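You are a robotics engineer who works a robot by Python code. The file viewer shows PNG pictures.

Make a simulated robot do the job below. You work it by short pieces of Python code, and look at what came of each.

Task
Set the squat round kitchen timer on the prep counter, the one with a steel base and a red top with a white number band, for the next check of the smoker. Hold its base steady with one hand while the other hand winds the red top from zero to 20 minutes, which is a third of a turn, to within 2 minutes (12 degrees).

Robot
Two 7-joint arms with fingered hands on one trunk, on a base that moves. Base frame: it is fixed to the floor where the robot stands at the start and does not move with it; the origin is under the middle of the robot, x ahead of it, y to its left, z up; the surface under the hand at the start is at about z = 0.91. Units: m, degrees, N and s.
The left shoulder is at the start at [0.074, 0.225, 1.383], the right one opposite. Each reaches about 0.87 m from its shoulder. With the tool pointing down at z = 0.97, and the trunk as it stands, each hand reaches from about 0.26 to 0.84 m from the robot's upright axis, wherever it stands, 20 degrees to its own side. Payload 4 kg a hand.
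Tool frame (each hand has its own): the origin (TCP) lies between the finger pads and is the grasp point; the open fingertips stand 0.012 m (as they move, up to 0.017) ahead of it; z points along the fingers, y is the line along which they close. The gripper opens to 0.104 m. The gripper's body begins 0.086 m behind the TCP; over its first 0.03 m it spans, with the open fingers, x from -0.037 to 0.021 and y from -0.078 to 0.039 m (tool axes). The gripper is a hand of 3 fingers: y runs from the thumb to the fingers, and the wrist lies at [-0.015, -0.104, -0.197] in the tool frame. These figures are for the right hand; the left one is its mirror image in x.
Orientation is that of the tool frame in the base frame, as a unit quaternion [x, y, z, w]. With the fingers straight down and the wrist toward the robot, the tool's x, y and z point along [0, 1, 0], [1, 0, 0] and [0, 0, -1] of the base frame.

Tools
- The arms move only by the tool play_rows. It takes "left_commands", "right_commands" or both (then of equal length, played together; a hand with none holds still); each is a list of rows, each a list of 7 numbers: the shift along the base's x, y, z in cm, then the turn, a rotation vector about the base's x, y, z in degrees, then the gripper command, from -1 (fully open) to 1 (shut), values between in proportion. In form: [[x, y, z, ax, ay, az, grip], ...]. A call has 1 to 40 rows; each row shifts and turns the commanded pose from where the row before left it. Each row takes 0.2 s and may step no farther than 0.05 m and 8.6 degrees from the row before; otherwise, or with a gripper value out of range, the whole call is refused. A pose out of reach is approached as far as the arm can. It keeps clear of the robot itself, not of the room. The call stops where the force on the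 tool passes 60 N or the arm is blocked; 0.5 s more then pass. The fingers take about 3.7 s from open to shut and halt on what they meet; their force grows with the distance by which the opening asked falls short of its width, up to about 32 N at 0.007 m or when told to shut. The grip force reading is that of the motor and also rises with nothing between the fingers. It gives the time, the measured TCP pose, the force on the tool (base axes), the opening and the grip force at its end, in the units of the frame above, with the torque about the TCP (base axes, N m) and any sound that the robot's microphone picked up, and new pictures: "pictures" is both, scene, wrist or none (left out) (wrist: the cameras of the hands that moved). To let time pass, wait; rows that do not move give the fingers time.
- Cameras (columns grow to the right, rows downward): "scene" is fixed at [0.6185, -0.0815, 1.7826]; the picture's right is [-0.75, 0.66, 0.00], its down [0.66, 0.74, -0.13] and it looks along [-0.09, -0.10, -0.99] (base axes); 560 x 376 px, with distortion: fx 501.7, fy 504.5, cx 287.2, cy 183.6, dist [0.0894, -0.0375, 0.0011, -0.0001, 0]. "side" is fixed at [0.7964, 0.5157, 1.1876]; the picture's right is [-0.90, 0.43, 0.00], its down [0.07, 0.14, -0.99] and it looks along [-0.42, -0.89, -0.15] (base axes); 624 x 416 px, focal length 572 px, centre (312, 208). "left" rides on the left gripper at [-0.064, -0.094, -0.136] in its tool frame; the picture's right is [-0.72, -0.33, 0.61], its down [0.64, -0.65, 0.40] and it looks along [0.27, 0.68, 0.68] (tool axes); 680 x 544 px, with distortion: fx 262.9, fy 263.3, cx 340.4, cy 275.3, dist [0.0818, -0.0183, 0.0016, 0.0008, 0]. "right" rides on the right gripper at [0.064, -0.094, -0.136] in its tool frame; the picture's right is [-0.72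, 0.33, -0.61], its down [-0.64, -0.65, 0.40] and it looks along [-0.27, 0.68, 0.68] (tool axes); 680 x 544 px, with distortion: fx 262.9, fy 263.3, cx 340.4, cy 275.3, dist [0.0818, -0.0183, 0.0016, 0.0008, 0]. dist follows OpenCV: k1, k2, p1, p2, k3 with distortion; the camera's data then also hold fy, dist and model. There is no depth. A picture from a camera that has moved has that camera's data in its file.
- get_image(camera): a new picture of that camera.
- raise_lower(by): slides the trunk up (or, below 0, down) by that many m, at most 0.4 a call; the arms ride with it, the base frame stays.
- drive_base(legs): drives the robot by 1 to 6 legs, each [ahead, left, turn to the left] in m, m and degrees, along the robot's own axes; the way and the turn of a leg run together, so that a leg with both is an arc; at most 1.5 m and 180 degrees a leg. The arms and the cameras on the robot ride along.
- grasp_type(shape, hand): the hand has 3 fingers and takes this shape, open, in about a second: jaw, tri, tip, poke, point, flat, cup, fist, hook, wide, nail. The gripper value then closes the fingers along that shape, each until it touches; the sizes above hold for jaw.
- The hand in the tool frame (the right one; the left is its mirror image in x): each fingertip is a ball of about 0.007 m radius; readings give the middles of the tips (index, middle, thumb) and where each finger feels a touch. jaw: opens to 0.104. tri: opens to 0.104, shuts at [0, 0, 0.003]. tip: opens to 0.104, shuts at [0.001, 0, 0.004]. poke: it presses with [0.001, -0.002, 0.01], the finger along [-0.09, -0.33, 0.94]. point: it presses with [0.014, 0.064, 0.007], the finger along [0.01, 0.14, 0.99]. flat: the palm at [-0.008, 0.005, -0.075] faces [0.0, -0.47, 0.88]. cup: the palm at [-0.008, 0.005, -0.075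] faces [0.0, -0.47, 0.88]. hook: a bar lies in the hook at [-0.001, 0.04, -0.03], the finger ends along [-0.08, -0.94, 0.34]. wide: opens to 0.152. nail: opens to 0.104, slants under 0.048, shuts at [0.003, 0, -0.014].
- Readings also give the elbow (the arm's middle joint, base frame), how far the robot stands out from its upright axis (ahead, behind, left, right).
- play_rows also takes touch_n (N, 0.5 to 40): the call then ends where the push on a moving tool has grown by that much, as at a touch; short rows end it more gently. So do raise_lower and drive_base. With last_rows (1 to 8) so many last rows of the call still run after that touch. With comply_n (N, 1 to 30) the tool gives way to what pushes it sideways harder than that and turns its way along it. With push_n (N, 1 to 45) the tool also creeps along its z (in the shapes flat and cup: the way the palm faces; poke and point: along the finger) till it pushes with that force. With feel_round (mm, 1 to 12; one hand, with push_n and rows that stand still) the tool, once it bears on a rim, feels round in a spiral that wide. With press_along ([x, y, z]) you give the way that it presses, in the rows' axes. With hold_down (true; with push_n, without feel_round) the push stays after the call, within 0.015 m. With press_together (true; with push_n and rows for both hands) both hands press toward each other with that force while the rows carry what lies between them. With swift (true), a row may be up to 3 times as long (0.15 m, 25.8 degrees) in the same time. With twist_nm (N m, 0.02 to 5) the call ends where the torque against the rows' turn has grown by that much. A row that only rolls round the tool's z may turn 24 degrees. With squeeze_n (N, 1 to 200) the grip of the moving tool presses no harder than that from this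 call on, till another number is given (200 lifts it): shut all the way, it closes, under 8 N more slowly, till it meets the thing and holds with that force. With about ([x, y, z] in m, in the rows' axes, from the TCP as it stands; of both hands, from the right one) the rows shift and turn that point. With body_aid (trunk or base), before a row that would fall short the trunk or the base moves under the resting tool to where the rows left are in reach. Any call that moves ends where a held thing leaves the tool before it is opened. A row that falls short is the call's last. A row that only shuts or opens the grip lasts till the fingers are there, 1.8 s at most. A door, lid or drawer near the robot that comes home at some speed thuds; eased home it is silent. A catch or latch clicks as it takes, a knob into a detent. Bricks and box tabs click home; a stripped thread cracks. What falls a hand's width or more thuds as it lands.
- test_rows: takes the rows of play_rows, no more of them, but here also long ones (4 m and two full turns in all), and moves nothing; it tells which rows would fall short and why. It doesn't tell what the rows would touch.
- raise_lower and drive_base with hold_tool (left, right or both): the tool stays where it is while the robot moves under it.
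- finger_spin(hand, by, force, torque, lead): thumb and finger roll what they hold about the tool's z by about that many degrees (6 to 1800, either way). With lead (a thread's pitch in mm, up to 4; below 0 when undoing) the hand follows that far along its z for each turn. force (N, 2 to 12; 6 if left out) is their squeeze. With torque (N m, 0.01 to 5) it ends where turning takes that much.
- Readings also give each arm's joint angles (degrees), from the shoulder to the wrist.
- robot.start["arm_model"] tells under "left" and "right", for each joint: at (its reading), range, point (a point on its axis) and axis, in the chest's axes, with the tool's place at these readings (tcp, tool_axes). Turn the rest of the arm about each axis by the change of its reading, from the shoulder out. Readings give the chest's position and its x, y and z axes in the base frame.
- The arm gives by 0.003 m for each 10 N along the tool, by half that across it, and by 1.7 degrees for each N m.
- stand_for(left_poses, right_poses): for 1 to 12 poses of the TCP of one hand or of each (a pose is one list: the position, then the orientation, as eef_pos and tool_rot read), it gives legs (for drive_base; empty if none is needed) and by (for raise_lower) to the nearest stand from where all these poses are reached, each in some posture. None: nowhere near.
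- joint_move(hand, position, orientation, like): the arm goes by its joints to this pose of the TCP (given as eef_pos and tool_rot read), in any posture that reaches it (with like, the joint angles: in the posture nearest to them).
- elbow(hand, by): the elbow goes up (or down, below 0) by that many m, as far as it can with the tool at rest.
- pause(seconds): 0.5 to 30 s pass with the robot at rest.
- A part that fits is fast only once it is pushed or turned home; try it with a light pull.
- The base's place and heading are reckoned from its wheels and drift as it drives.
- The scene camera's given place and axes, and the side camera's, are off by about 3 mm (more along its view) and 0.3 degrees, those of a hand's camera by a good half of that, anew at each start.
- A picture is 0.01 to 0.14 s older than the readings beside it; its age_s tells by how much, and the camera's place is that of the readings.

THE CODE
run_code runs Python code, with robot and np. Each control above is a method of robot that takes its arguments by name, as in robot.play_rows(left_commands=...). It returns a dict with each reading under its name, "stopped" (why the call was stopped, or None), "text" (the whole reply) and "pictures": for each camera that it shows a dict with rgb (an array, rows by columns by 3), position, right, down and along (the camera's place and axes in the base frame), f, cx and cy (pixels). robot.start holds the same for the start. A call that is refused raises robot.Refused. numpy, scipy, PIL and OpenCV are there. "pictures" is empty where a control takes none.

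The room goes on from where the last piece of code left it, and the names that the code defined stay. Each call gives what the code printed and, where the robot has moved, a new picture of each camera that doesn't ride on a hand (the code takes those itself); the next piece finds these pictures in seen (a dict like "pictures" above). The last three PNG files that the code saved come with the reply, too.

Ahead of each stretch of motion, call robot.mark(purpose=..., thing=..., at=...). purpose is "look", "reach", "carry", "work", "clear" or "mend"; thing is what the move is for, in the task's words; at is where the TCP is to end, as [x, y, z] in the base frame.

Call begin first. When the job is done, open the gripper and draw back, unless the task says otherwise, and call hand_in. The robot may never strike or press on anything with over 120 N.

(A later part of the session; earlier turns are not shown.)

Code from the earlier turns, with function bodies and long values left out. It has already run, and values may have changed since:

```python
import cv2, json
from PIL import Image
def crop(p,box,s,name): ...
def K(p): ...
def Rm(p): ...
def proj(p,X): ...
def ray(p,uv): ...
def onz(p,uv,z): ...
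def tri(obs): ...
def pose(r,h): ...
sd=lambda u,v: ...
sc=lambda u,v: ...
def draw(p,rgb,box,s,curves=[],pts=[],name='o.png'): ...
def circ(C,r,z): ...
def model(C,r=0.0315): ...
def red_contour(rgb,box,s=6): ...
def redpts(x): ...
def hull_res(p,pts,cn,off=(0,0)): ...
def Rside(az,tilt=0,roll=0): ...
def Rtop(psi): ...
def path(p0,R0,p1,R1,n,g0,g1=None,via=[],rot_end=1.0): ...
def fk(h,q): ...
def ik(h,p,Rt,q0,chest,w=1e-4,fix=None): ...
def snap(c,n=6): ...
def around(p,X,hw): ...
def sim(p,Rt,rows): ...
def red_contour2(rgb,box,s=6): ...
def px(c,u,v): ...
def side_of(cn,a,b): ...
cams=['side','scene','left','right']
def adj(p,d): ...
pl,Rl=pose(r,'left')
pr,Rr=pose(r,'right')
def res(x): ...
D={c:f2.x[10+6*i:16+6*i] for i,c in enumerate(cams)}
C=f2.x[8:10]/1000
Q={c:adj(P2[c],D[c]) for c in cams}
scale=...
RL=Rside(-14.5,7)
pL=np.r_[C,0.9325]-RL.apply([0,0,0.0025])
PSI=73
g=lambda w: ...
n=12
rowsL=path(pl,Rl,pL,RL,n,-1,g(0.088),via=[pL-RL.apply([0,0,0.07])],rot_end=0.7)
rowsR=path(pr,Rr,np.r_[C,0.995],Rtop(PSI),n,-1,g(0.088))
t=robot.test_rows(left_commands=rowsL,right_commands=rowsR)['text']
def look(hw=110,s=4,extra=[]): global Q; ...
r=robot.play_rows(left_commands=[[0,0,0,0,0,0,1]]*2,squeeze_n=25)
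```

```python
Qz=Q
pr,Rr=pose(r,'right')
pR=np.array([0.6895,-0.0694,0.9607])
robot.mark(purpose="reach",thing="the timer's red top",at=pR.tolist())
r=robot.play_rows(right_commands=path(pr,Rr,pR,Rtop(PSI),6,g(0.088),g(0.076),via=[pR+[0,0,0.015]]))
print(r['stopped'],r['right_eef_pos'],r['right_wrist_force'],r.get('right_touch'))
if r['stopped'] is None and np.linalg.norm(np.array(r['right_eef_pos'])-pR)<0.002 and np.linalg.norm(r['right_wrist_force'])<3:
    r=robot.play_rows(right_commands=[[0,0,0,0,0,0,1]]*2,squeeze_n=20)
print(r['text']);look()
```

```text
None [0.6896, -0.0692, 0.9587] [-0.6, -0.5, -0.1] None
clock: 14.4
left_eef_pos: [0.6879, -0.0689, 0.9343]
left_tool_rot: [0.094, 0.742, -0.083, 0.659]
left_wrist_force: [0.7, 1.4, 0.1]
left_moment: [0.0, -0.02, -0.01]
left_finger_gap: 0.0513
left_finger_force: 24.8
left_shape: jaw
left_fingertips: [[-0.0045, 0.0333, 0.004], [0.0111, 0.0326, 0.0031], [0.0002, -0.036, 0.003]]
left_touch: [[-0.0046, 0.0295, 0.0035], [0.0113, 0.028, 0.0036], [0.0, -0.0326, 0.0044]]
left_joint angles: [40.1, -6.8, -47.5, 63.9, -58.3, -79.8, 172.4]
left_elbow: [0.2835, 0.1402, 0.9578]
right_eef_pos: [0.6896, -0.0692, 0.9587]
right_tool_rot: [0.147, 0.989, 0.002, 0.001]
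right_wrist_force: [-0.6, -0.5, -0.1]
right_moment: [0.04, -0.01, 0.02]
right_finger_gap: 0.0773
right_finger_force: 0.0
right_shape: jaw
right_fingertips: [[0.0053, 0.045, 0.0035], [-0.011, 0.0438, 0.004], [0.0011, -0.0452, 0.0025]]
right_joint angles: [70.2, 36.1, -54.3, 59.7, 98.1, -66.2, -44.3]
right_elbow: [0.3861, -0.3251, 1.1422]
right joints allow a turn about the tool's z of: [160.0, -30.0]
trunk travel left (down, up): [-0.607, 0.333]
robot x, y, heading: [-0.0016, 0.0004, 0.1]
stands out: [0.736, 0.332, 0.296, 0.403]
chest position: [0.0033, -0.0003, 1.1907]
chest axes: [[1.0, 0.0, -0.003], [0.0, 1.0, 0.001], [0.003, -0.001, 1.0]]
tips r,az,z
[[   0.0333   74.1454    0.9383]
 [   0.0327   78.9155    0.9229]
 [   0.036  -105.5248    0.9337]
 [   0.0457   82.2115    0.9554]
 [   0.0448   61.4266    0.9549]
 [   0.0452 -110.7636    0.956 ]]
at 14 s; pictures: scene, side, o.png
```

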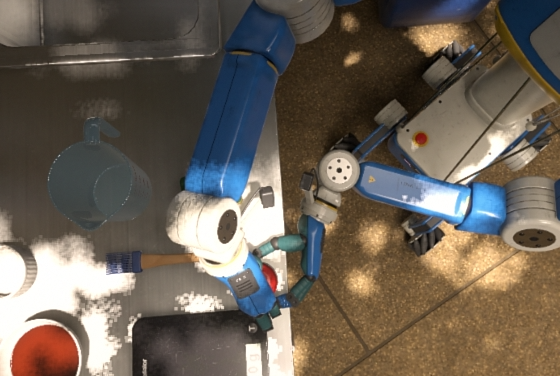

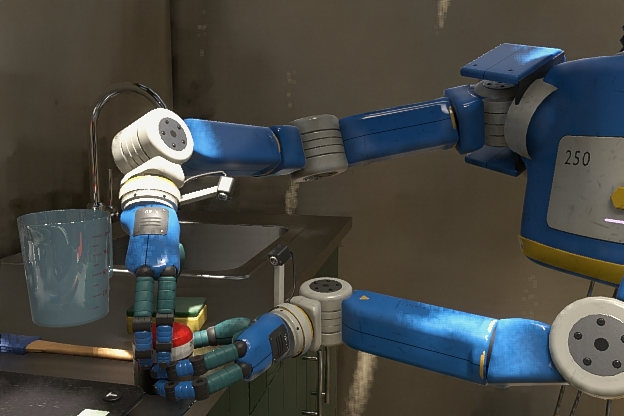

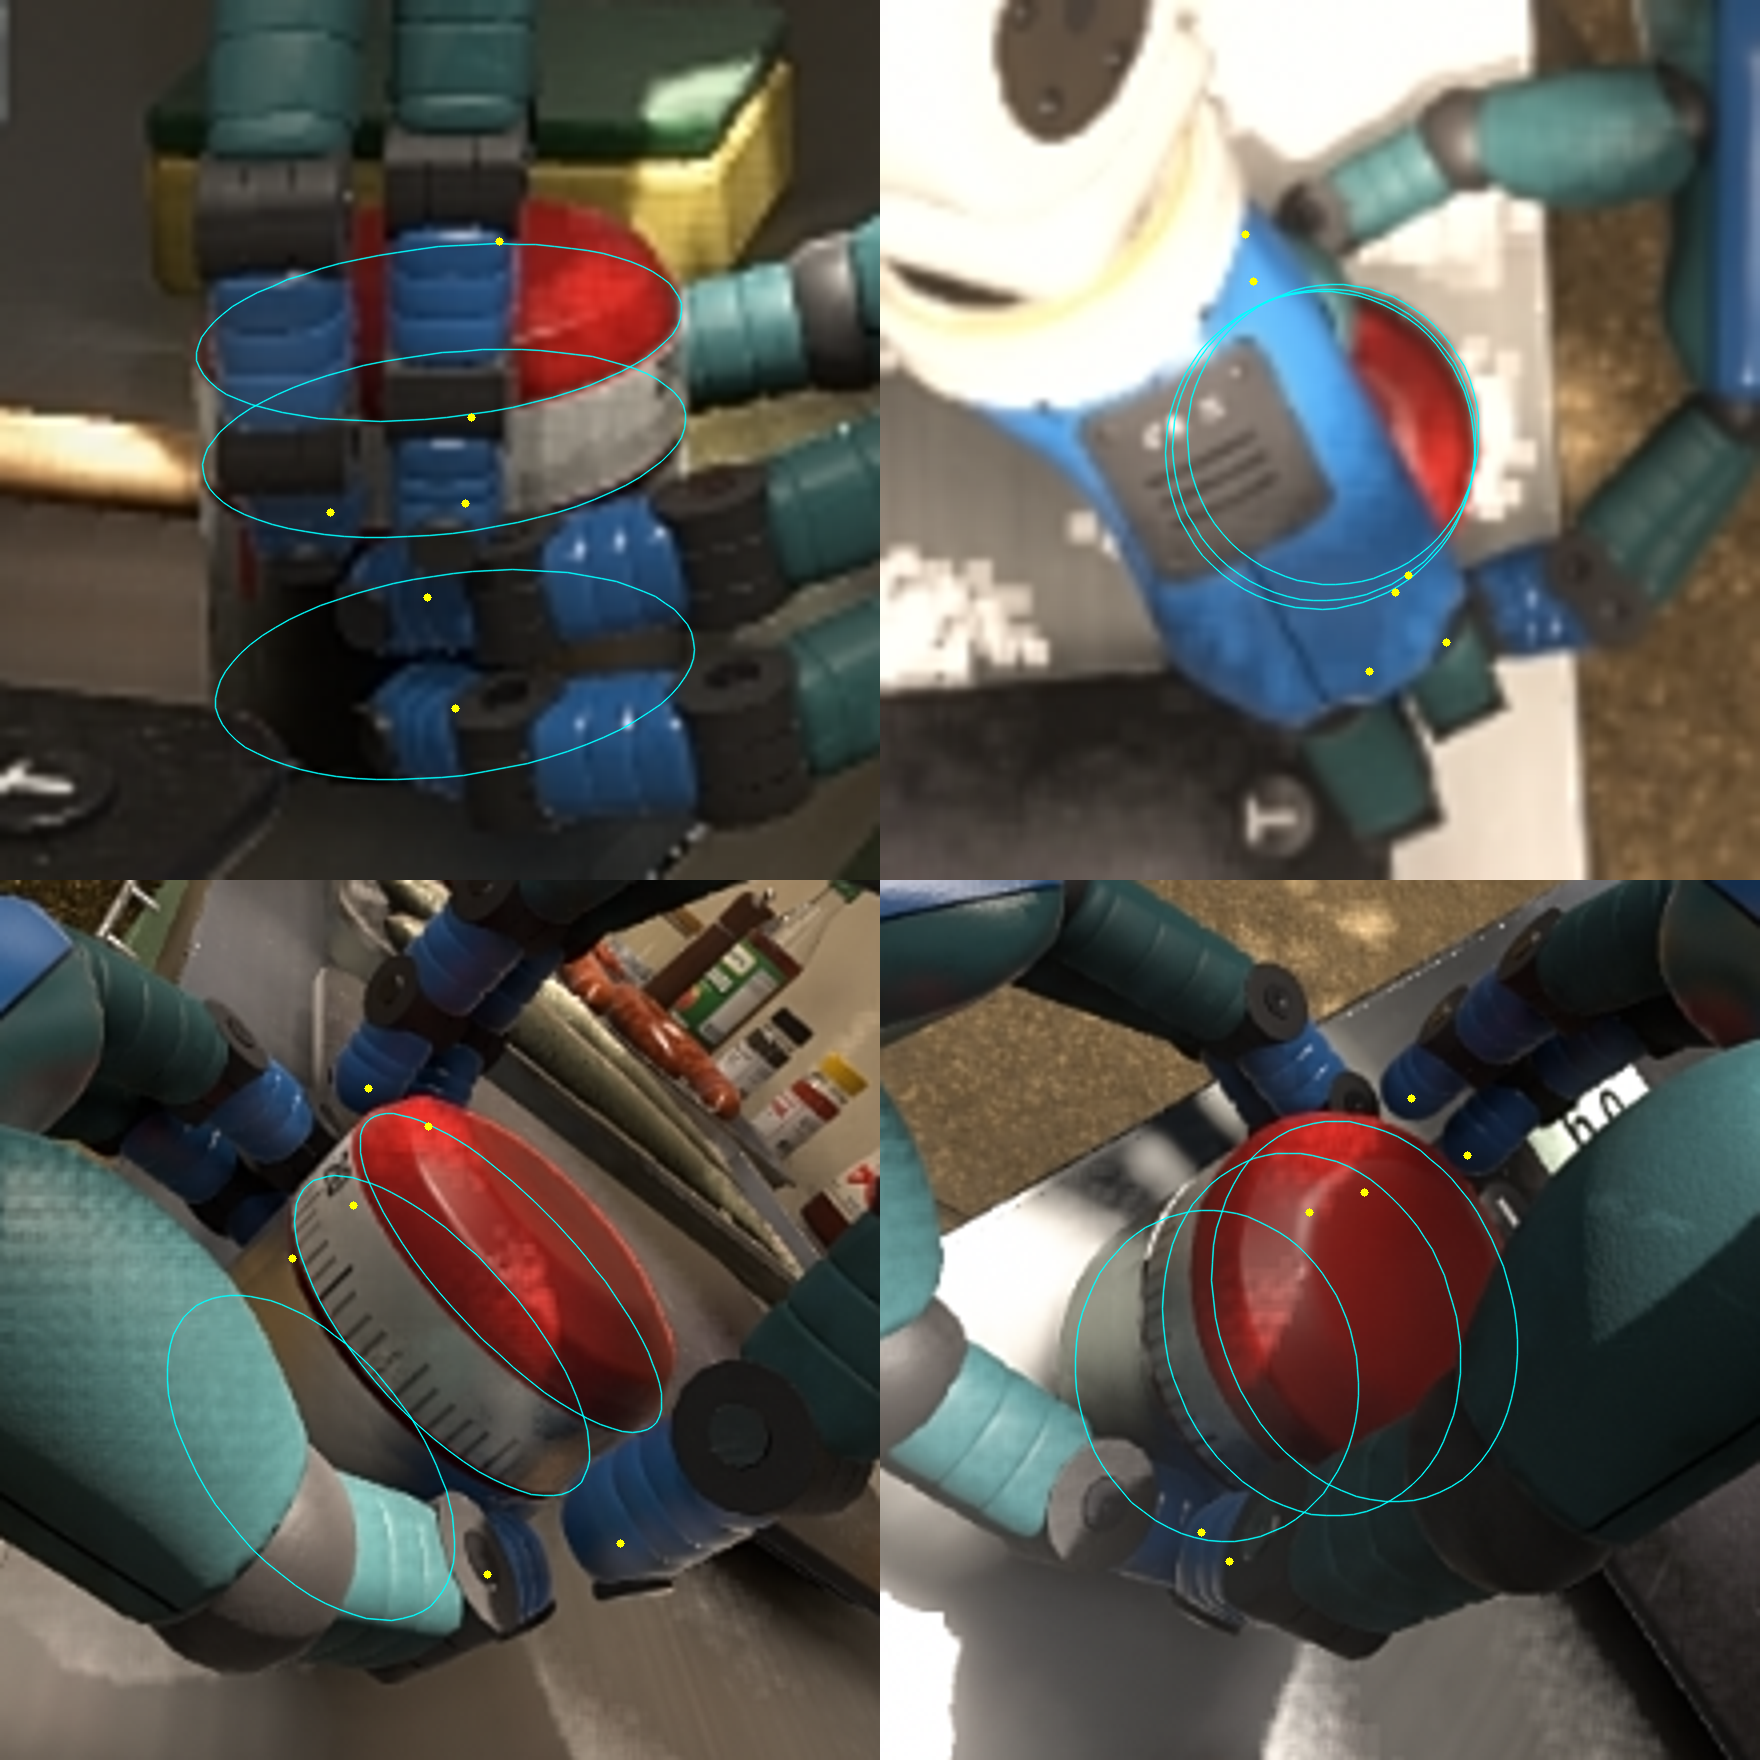

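```python
robot.mark(purpose="reach",thing="the timer's red top",at=list(r['right_eef_pos']))
r=robot.play_rows(right_commands=[[0,0,0,0,0,0,1]]*2,squeeze_n=20)
print(r['text']);look()
for h in ('left','right'):
    p,Rt=pose(r,h);print(h,[None if t is None else (Rt.apply(t)+p).round(4) for t in r.get(h+'_touch')])
```

```text
clock: 16.4
left_eef_pos: [0.6878, -0.0689, 0.9343]
left_tool_rot: [0.094, 0.742, -0.083, 0.659]
left_wrist_force: [0.1, 0.5, 0.7]
left_mean force: [0.2, 0.3, 0.85]
left_moment: [0.05, -0.05, 0.01]
left_finger_gap: 0.0515
left_finger_force: 24.8
left_shape: jaw
left_fingertips: [[-0.0045, 0.0333, 0.004], [0.0111, 0.0326, 0.0031], [0.0002, -0.036, 0.003]]
left_touch: [[-0.0049, 0.0296, 0.0043], [0.0105, 0.0293, 0.0031], [0.0004, -0.0329, 0.0042]]
left_joint angles: [40.1, -6.8, -47.5, 64.0, -58.3, -79.8, 172.4]
left_elbow: [0.2835, 0.1402, 0.9578]
right_eef_pos: [0.6897, -0.0694, 0.9587]
right_tool_rot: [0.148, 0.989, 0.003, 0.001]
right_wrist_force: [0.1, 0.7, 0.4]
right_mean force: [-0.03, -0.44, 0.16]
right_moment: [0.02, -0.01, -0.01]
right_finger_gap: 0.052
right_finger_force: 20.2
right_shape: jaw
right_fingertips: [[0.006, 0.0321, 0.0037], [-0.0105, 0.0311, 0.0042], [0.0002, -0.0385, 0.0032]]
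right_touch: [[0.0048, 0.028, 0.0038], [-0.0098, 0.0259, 0.0043], [0.0002, -0.0332, 0.0031]]
right_joint angles: [70.2, 36.2, -54.3, 59.7, 98.1, -66.2, -44.3]
right_elbow: [0.3882, -0.3263, 1.1428]
right joints allow a turn about the tool's z of: [160.0, -30.0]
trunk travel left (down, up): [-0.607, 0.333]
robot x, y, heading: [-0.0016, 0.0004, 0.1]
stands out: [0.736, 0.332, 0.296, 0.403]
chest position: [0.0033, -0.0005, 1.1907]
chest axes: [[1.0, 0.0, -0.003], [0.0, 1.0, 0.0012], [0.003, -0.0012, 1.0]]
tips r,az,z
[[   0.0333   74.3108    0.9383]
 [   0.0327   79.0876    0.9229]
 [   0.036  -105.6782    0.9337]
 [   0.033    86.6384    0.9552]
 [   0.0322   57.2937    0.9547]
 [   0.0386 -109.9694    0.9553]]
left [array([ 0.6999, -0.0414,  0.9387]), array([ 0.6969, -0.041 ,  0.9235]), array([ 0.6836, -0.1018,  0.9334])]
right [array([ 0.6933, -0.0412,  0.9551]), array([ 0.7067, -0.0475,  0.9546]), array([ 0.6798, -0.1011,  0.9554])]
at 16 s; pictures: scene, side, o.png
```

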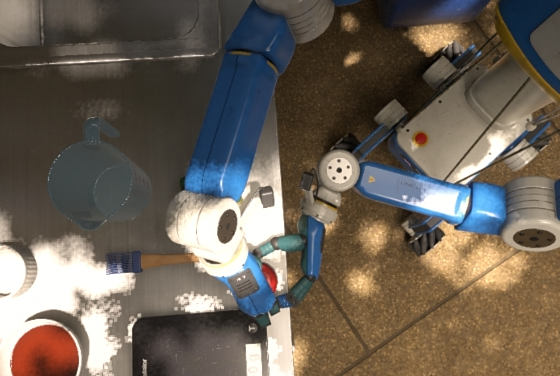

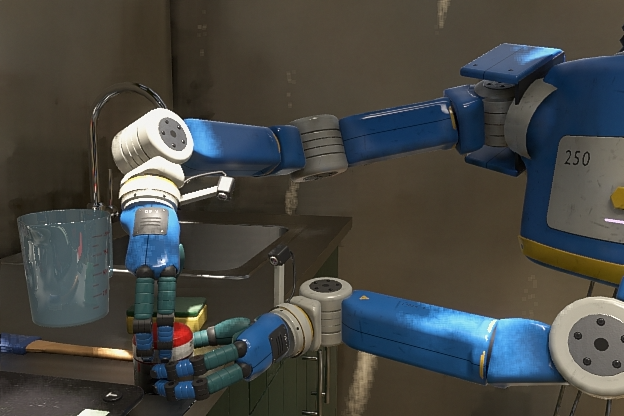

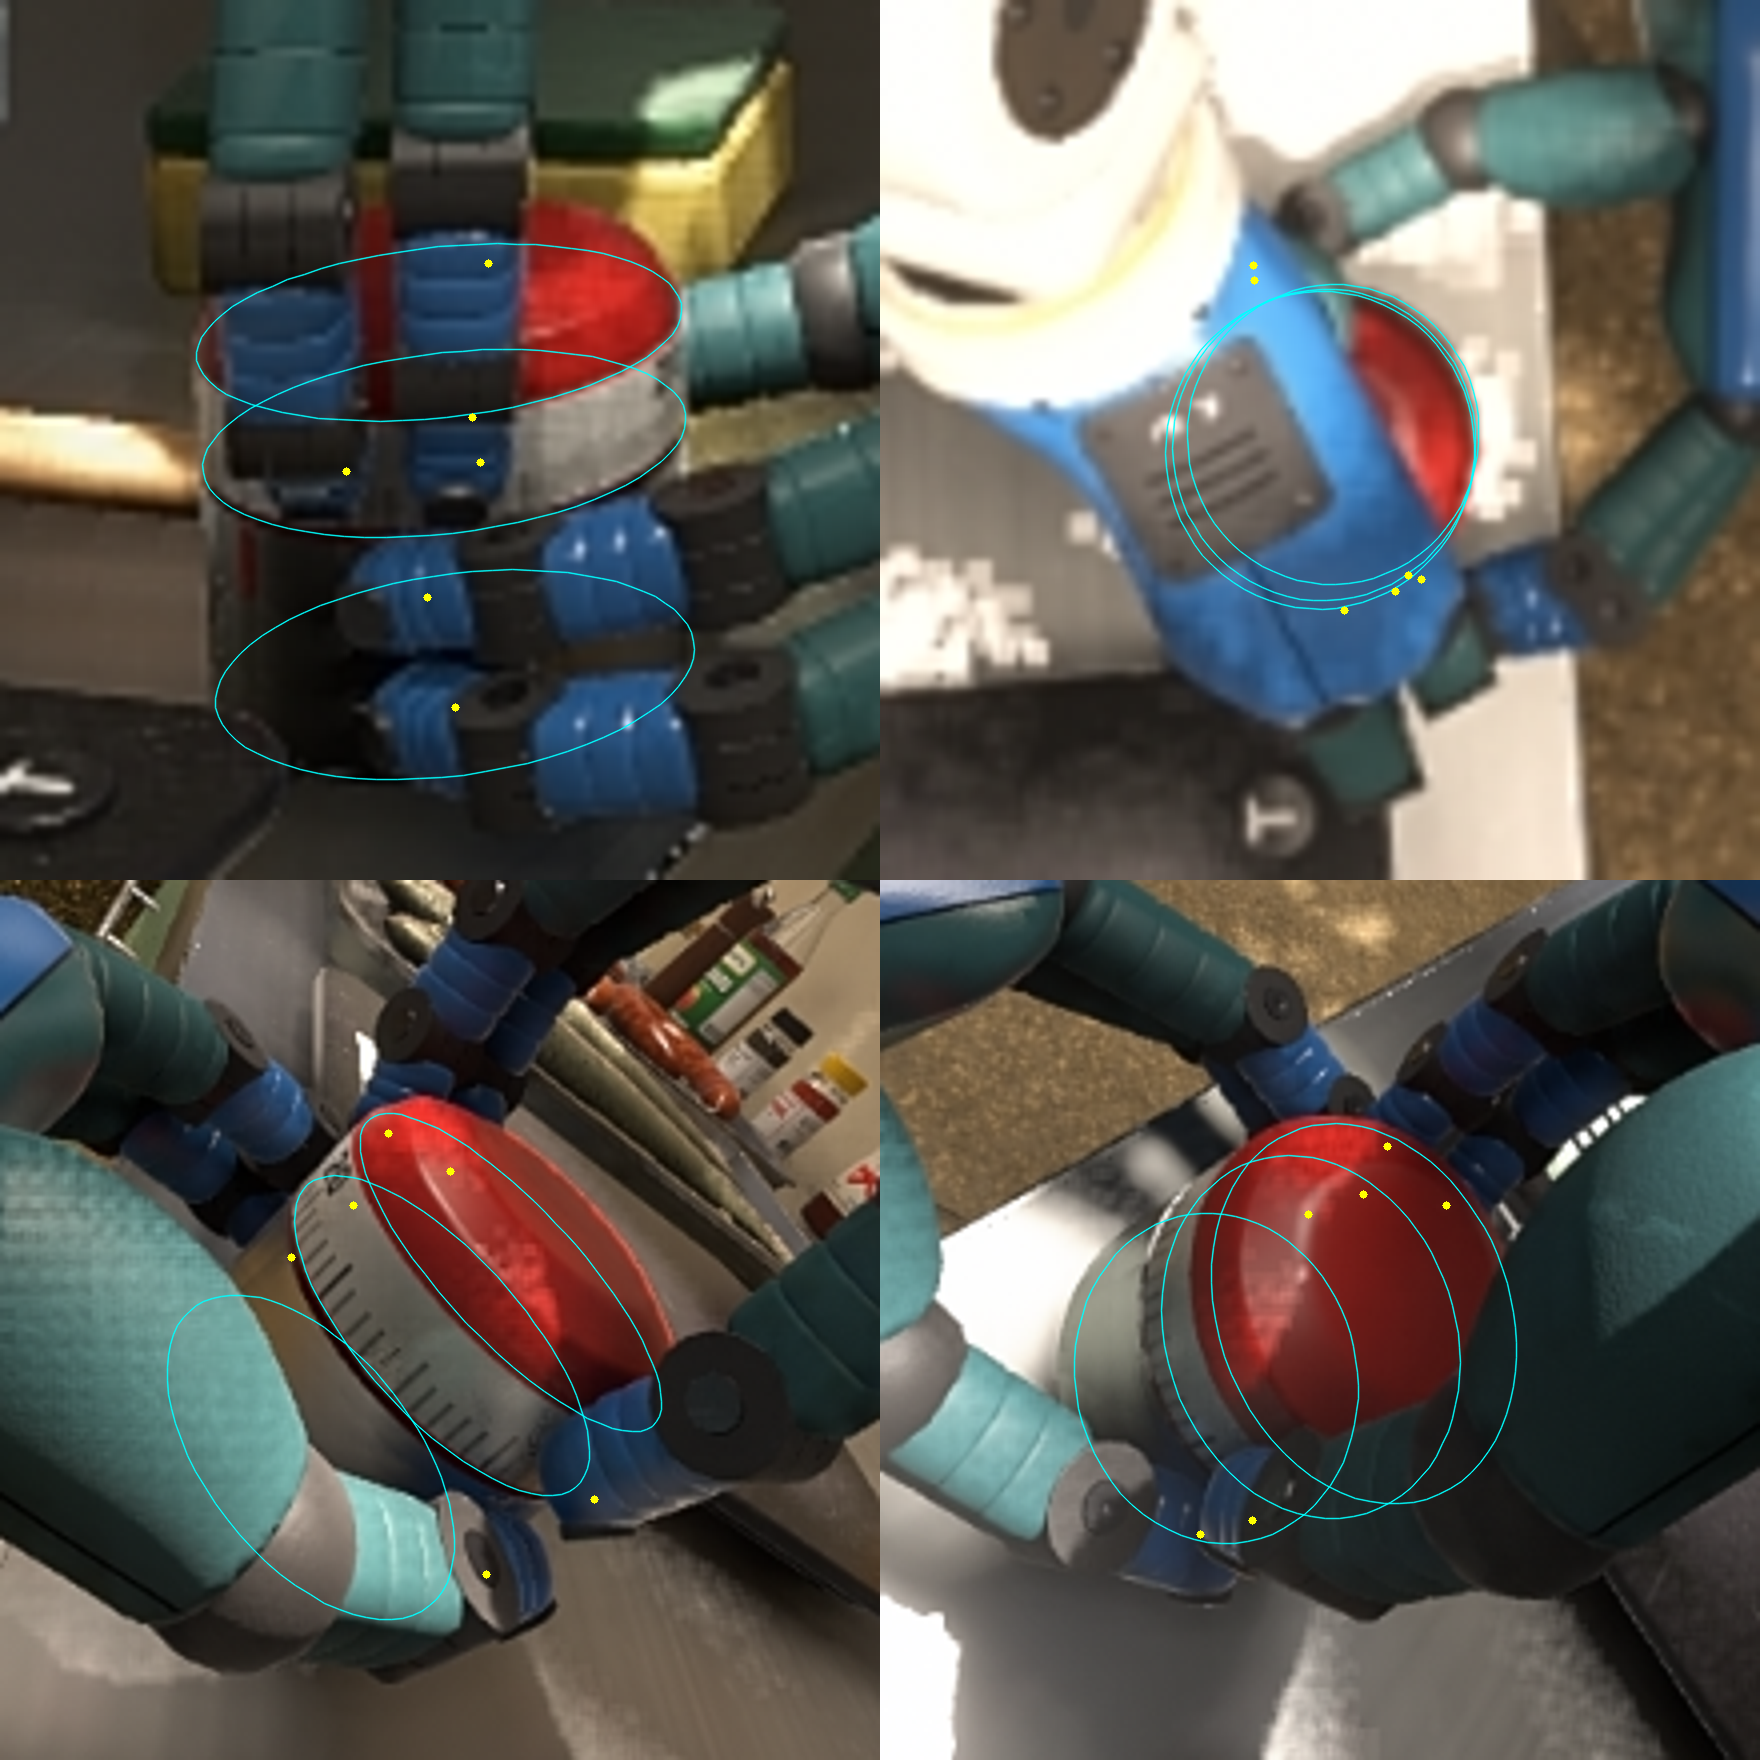

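```python
Qa=Q; ra=r
w=np.r_[1,2.5,4,5.5,[6.5]*15,5,3.5,2,1]; w=w/w.sum()*121
rows=[[0,0,0,0,0,-float(a),1] for a in w]
t=robot.test_rows(right_commands=rows)['text'];print(t)
if 'fall short' not in t:
    robot.mark(purpose="work",thing="the timer's red top",at=list(r['right_eef_pos']))
    r=robot.play_rows(right_commands=rows,about=[-0.0002,-0.0015,0],twist_nm=0.7)
    print(r['text']);look()
```

```text
every row is in reach
right fingertips at the last pose, as now bent (base frame): [[0.717, -0.089, 0.956], [0.703, -0.1, 0.956], [0.665, -0.041, 0.957]]
clock: 21.4
left_eef_pos: [0.6902, -0.0691, 0.9341]
left_tool_rot: [0.092, 0.743, -0.085, 0.658]
left_wrist_force: [0.2, 2.4, 0.1]
left_moment: [0.0, 0.04, -0.03]
left_finger_gap: 0.0511
left_finger_force: 25.2
left_shape: jaw
left_fingertips: [[-0.0045, 0.0333, 0.004], [0.01, 0.0341, 0.0043], [0.0002, -0.036, 0.003]]
left_touch: [[-0.0046, 0.0288, 0.0039], [0.011, 0.0296, 0.0024], [0.0003, -0.0331, 0.0036]]
left_joint angles: [40.1, -6.8, -47.5, 63.8, -58.2, -79.7, 172.5]
left_elbow: [0.2811, 0.1399, 0.9573]
right_eef_pos: [0.6916, -0.0716, 0.96]
right_tool_rot: [0.934, 0.357, -0.002, 0.002]
right_wrist_force: [-1.5, -3.6, 1.5]
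right_moment: [-0.08, -0.03, 0.01]
right_finger_gap: 0.051
right_finger_force: 19.4
right_shape: jaw
right_fingertips: [[0.006, 0.0321, 0.0037], [-0.0105, 0.0311, 0.0042], [0.0002, -0.0385, 0.0032]]
right_touch: [[0.0053, 0.0277, 0.0044], [-0.0102, 0.0272, 0.0044], [-0.0009, -0.0327, 0.003]]
right_joint angles: [78.1, 25.4, -66.9, 68.3, 43.9, -99.4, 101.2]
right_elbow: [0.4046, -0.2548, 1.1618]
right joints allow a turn about the tool's z of: [40.0, -150.0]
trunk travel left (down, up): [-0.607, 0.333]
robot x, y, heading: [-0.0016, 0.0004, 0.1]
stands out: [0.74, 0.332, 0.296, 0.325]
chest position: [0.0034, -0.0008, 1.1917]
chest axes: [[1.0, 0.0, -0.0026], [0.0, 1.0, 0.0007], [0.0026, -0.0007, 1.0]]
tips r,az,z
[[   0.0339   70.3149    0.9379]
 [   0.0345   72.8179    0.9235]
 [   0.0356 -101.8535    0.9337]
 [   0.0339  -39.8023    0.9563]
 [   0.0345  -67.7493    0.9559]
 [   0.0371  133.1804    0.9567]]
at 21 s; pictures: scene, side, o.png
```

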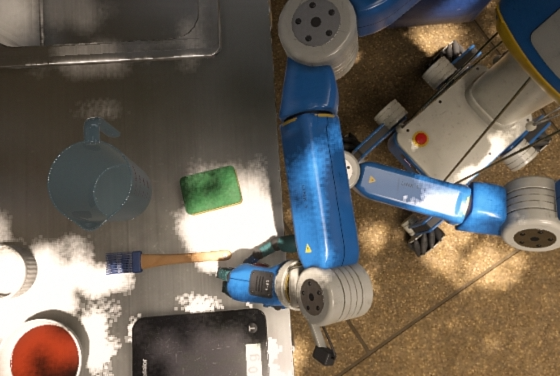

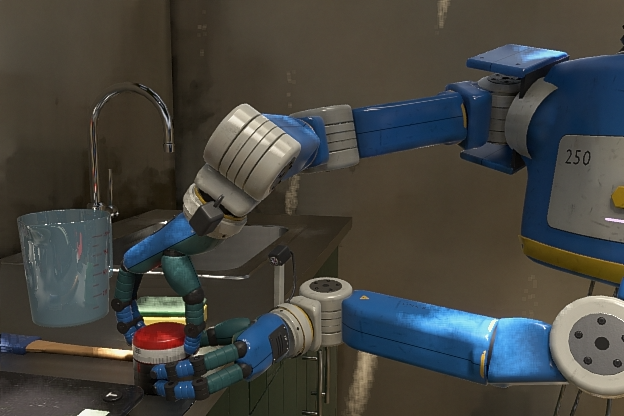

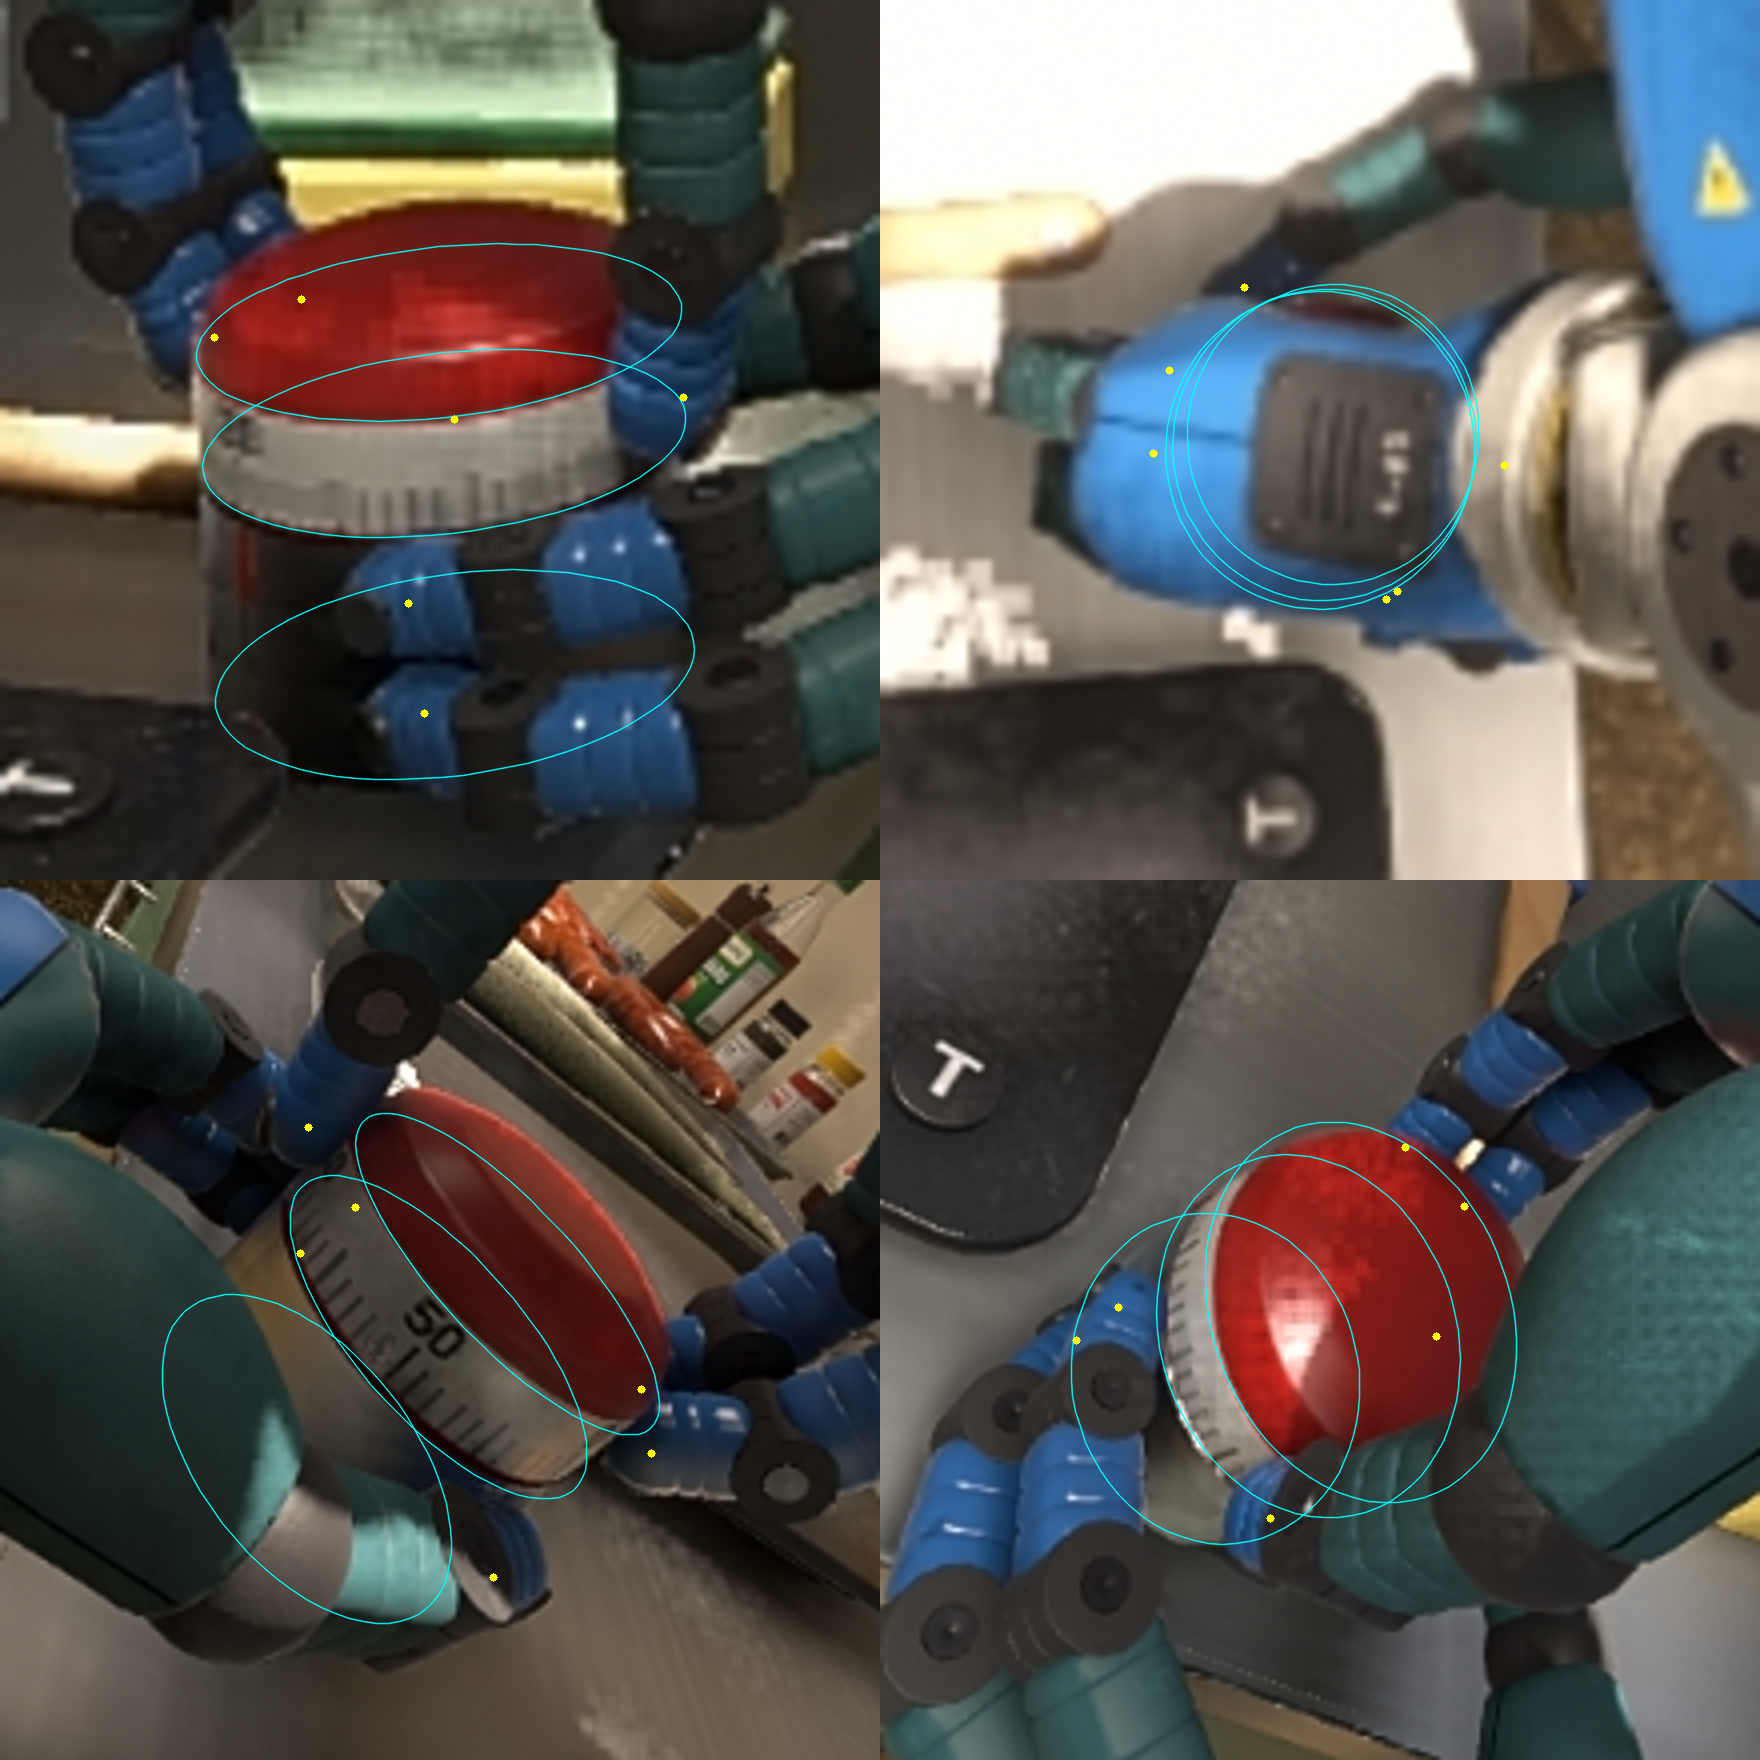

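```python
Qb=Q
def unwrap(p,Cc,a0,a1,z0=0.928,z1=0.964,rad=0.031):
    a=np.radians(np.arange(a0,a1,0.1));z=np.arange(z1,z0,-0.00012)
    aa,zz=np.meshgrid(a,z);X=np.c_[Cc[0]+rad*np.cos(aa.ravel()),Cc[1]+rad*np.sin(aa.ravel()),zz.ravel()]
    uv=proj(p,X).astype(np.float32)
    im=cv2.remap(p['rgb'],uv[:,0].reshape(aa.shape),uv[:,1].reshape(aa.shape),cv2.INTER_CUBIC)
    im=np.clip(255*(im/255.)**0.7,0,255).astype(np.uint8)
    for d in range(a0,a1,10):
        x=int((d-a0)*10);cv2.line(im,(x,0),(x,12),(255,255,0),1);cv2.putText(im,str(d),(x+2,22),0,0.45,(255,255,0),1)
    return im
Image.fromarray(np.vstack([unwrap(Qz['side'],(0.6915,-0.069),0,130),unwrap(Qb['side'],(0.6918,-0.068),0,130),unwrap(Qz['left'],(0.6905,-0.0695),135,265),unwrap(Qb['left'],(0.691,-0.068),135,265)])).save('o.png')
```

```text
at 21 s; pictures: o.png
```

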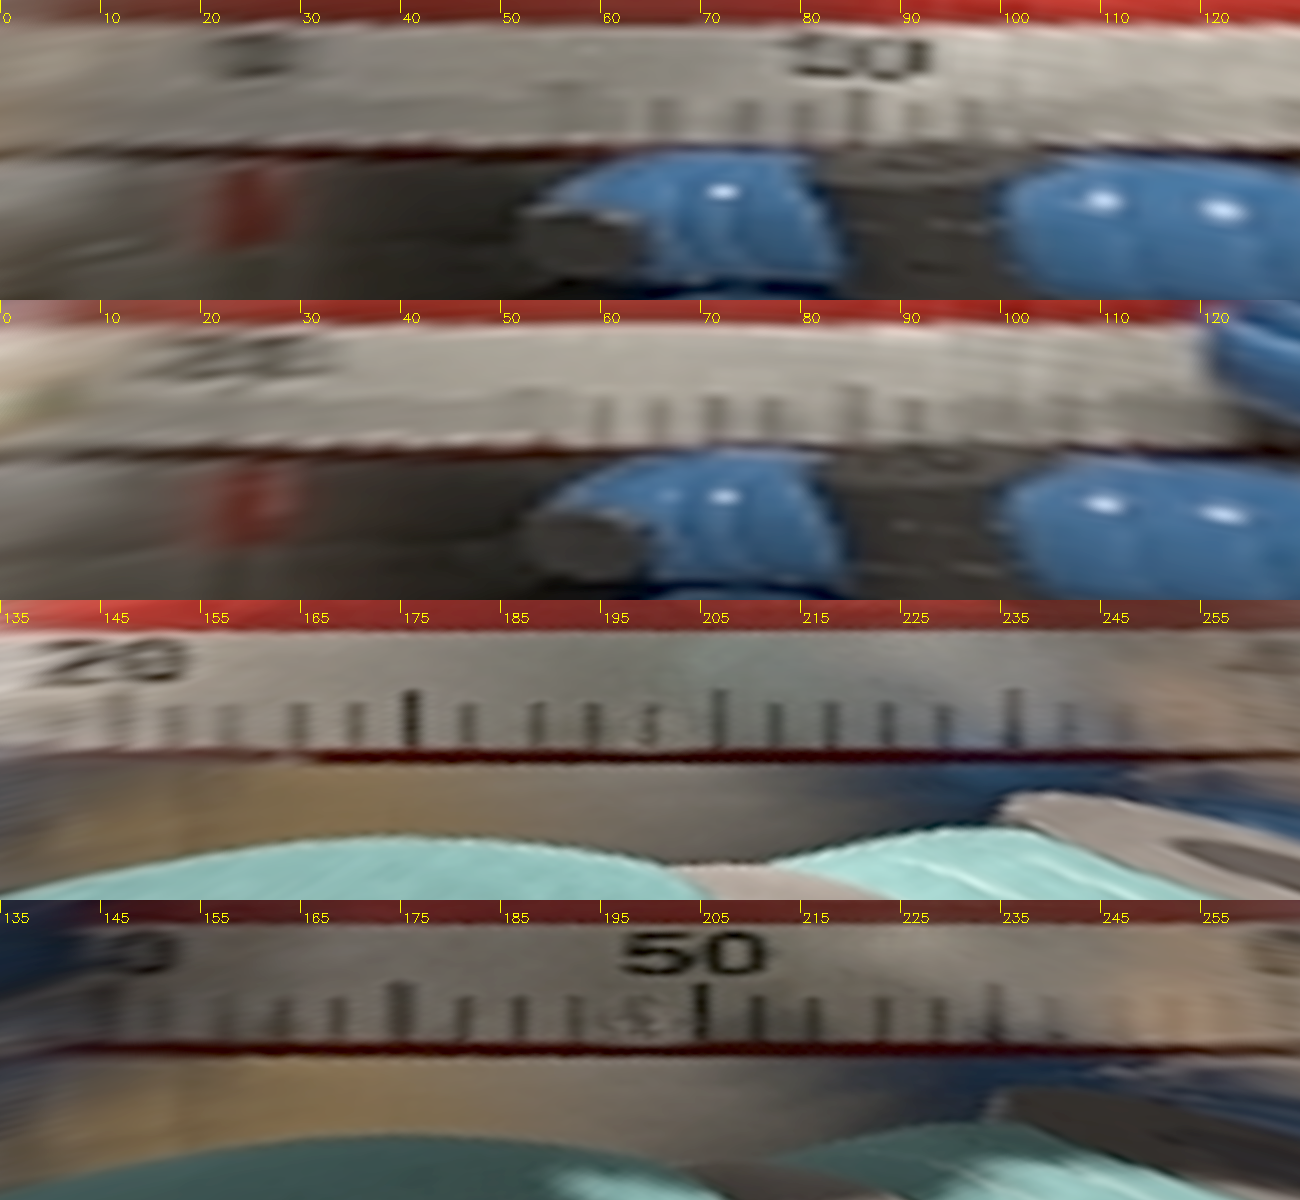

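```python
pr,Rr=pose(r,'right')
up=pr+[-0.02,-0.02,0.10]
rows=[[0,0,0,0,0,0,g(0.077)]]+path(pr,Rr,up,Rr,8,g(0.077),g(0.085),via=[pr+[0,0,0.05],pr+[0,0,0.08]])
t=robot.test_rows(right_commands=rows)['text'];print(t)
if 'fall short' not in t:
    robot.mark(purpose="clear",thing="the timer's red top",at=up.tolist())
    r=robot.play_rows(right_commands=rows)
    print(r['text'])
    Qc={c:adj(snap(c,1),D[c]) for c in ('side','left')}
    Image.fromarray(np.vstack([unwrap(Qc['side'],(0.6918,-0.068),0,130),unwrap(Qc['left'],(0.691,-0.068),135,265)])).save('o.png')
```

```text
every row is in reach
right fingertips at the last pose, as now bent (base frame): [[0.697, -0.112, 1.056], [0.684, -0.122, 1.056], [0.646, -0.064, 1.057]]
clock: 24.3
left_eef_pos: [0.6892, -0.0693, 0.9336]
left_tool_rot: [0.092, 0.743, -0.085, 0.658]
left_wrist_force: [-1.1, -0.4, -0.2]
left_moment: [0.03, 0.0, 0.02]
left_finger_gap: 0.0513
left_finger_force: 25.5
left_shape: jaw
left_fingertips: [[-0.0045, 0.0333, 0.004], [0.01, 0.0341, 0.0043], [0.0002, -0.036, 0.003]]
left_touch: [[-0.005, 0.0289, 0.004], [0.011, 0.0291, 0.0031], [-0.0009, -0.0313, 0.0039]]
left_joint angles: [40.1, -6.9, -47.5, 64.1, -58.2, -79.8, 172.2]
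left_elbow: [0.2826, 0.14, 0.9556]
right_eef_pos: [0.6727, -0.0917, 1.0581]
right_tool_rot: [0.933, 0.361, -0.003, 0.0]
right_wrist_force: [0.1, -0.6, -0.9]
right_moment: [0.0, -0.04, 0.03]
right_finger_gap: 0.0852
right_finger_force: 0.1
right_shape: jaw
right_fingertips: [[0.0057, 0.0497, 0.0042], [-0.0111, 0.0497, 0.0036], [0.0, -0.0504, 0.0028]]
right_joint angles: [84.8, 33.3, -63.5, 77.5, 51.3, -107.7, 99.6]
right_elbow: [0.408, -0.2824, 1.2123]
right joints allow a turn about the tool's z of: [50.0, -160.0]
trunk travel left (down, up): [-0.607, 0.333]
robot x, y, heading: [-0.0016, 0.0004, 0.1]
stands out: [0.723, 0.332, 0.296, 0.356]
chest position: [0.0034, -0.0006, 1.1901]
chest axes: [[1.0, 0.0, -0.003], [0.0, 1.0, 0.0006], [0.003, -0.0006, 1.0]]
at 24 s; pictures: scene, side, o.png
```

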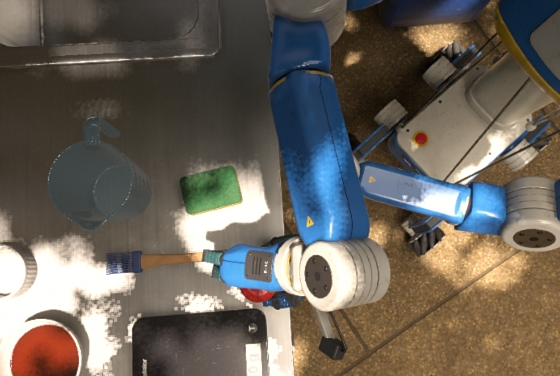

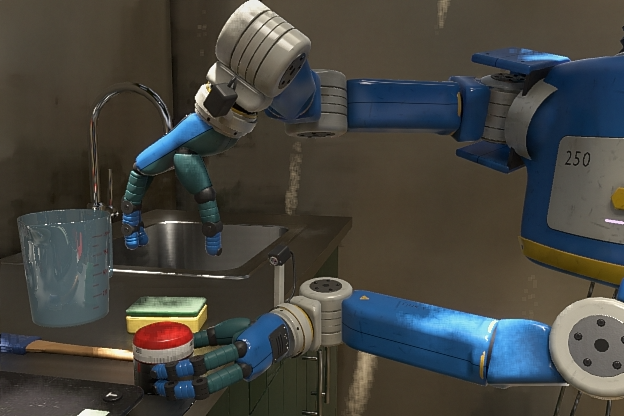

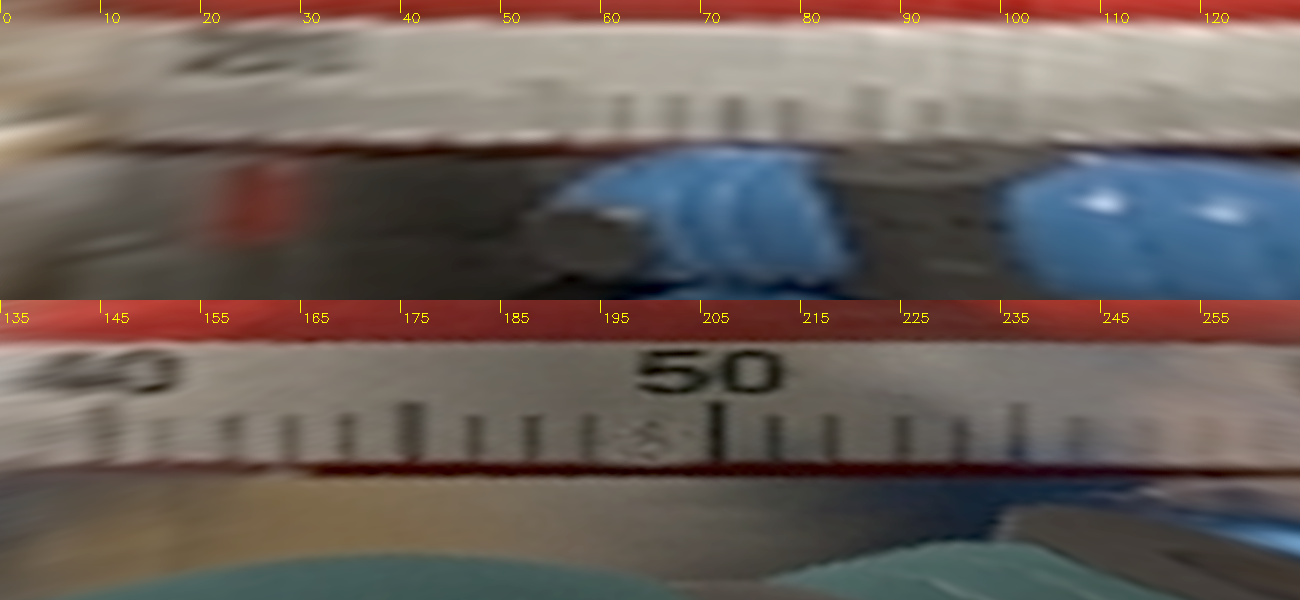

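```python
pl,Rl=pose(r,'left')
back=pl-Rl.apply([0,0,0.115])+[0,0,0.005]
rows=[[0,0,0,0,0,0,g(0.084)]]+path(pl,Rl,back,Rl,9,g(0.084),g(0.095))
t=robot.test_rows(left_commands=rows)['text'];print(t)
if 'fall short' not in t:
    robot.mark(purpose="clear",thing="the timer's steel base",at=back.tolist())
    r=robot.play_rows(left_commands=rows)
    print(r['text'])
    Qc={c:adj(snap(c,1),D[c]) for c in ('side','left')}
    Image.fromarray(np.vstack([unwrap(Qc['side'],(0.6918,-0.069),0,130),unwrap(Qc['left'],(0.691,-0.069),115,245)])).save('o.png')
    crop(Qc['side'],(111,297,221,407),8,'a.png')
    Image.fromarray(Qc['left']['rgb']).save('b.png')
```

```text
every row is in reach
left fingertips at the last pose, as now bent (base frame): [[0.591, -0.011, 0.958], [0.589, -0.009, 0.942], [0.572, -0.078, 0.953]]
clock: 28.3
left_eef_pos: [0.5774, -0.0413, 0.9552]
left_tool_rot: [0.092, 0.743, -0.085, 0.658]
left_wrist_force: [0.6, -0.2, 0.2]
left_moment: [-0.04, -0.01, -0.04]
left_finger_gap: 0.0939
left_finger_force: 0.0
left_shape: jaw
left_fingertips: [[-0.0062, 0.0536, 0.0039], [0.0111, 0.0537, 0.0042], [0.0001, -0.0543, 0.003]]
left_joint angles: [30.1, 3.8, -59.7, 94.0, -57.5, -95.9, 163.8]
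left_elbow: [0.2442, 0.2072, 0.9205]
right_eef_pos: [0.6727, -0.0917, 1.0579]
right_tool_rot: [0.933, 0.361, -0.003, 0.0]
right_wrist_force: [0.1, -0.3, 0.4]
right_moment: [0.01, -0.01, 0.0]
right_finger_gap: 0.0852
right_finger_force: 0.2
right_shape: jaw
right_fingertips: [[0.0057, 0.0497, 0.0042], [-0.0111, 0.0497, 0.0036], [0.0, -0.0504, 0.0028]]
right_joint angles: [84.7, 33.2, -63.5, 77.4, 51.2, -107.6, 99.6]
right_elbow: [0.4033, -0.2846, 1.2144]
left joints allow a turn about the tool's z of: [250.0, -30.0]
trunk travel left (down, up): [-0.607, 0.333]
robot x, y, heading: [-0.0016, 0.0004, 0.1]
stands out: [0.723, 0.332, 0.295, 0.356]
chest position: [0.0029, -0.0012, 1.1912]
chest axes: [[1.0, 0.0, -0.0028], [0.0, 1.0, 0.0005], [0.0028, -0.0005, 1.0]]
at 28 s; pictures: scene, side, o.png, a.png, b.png
```

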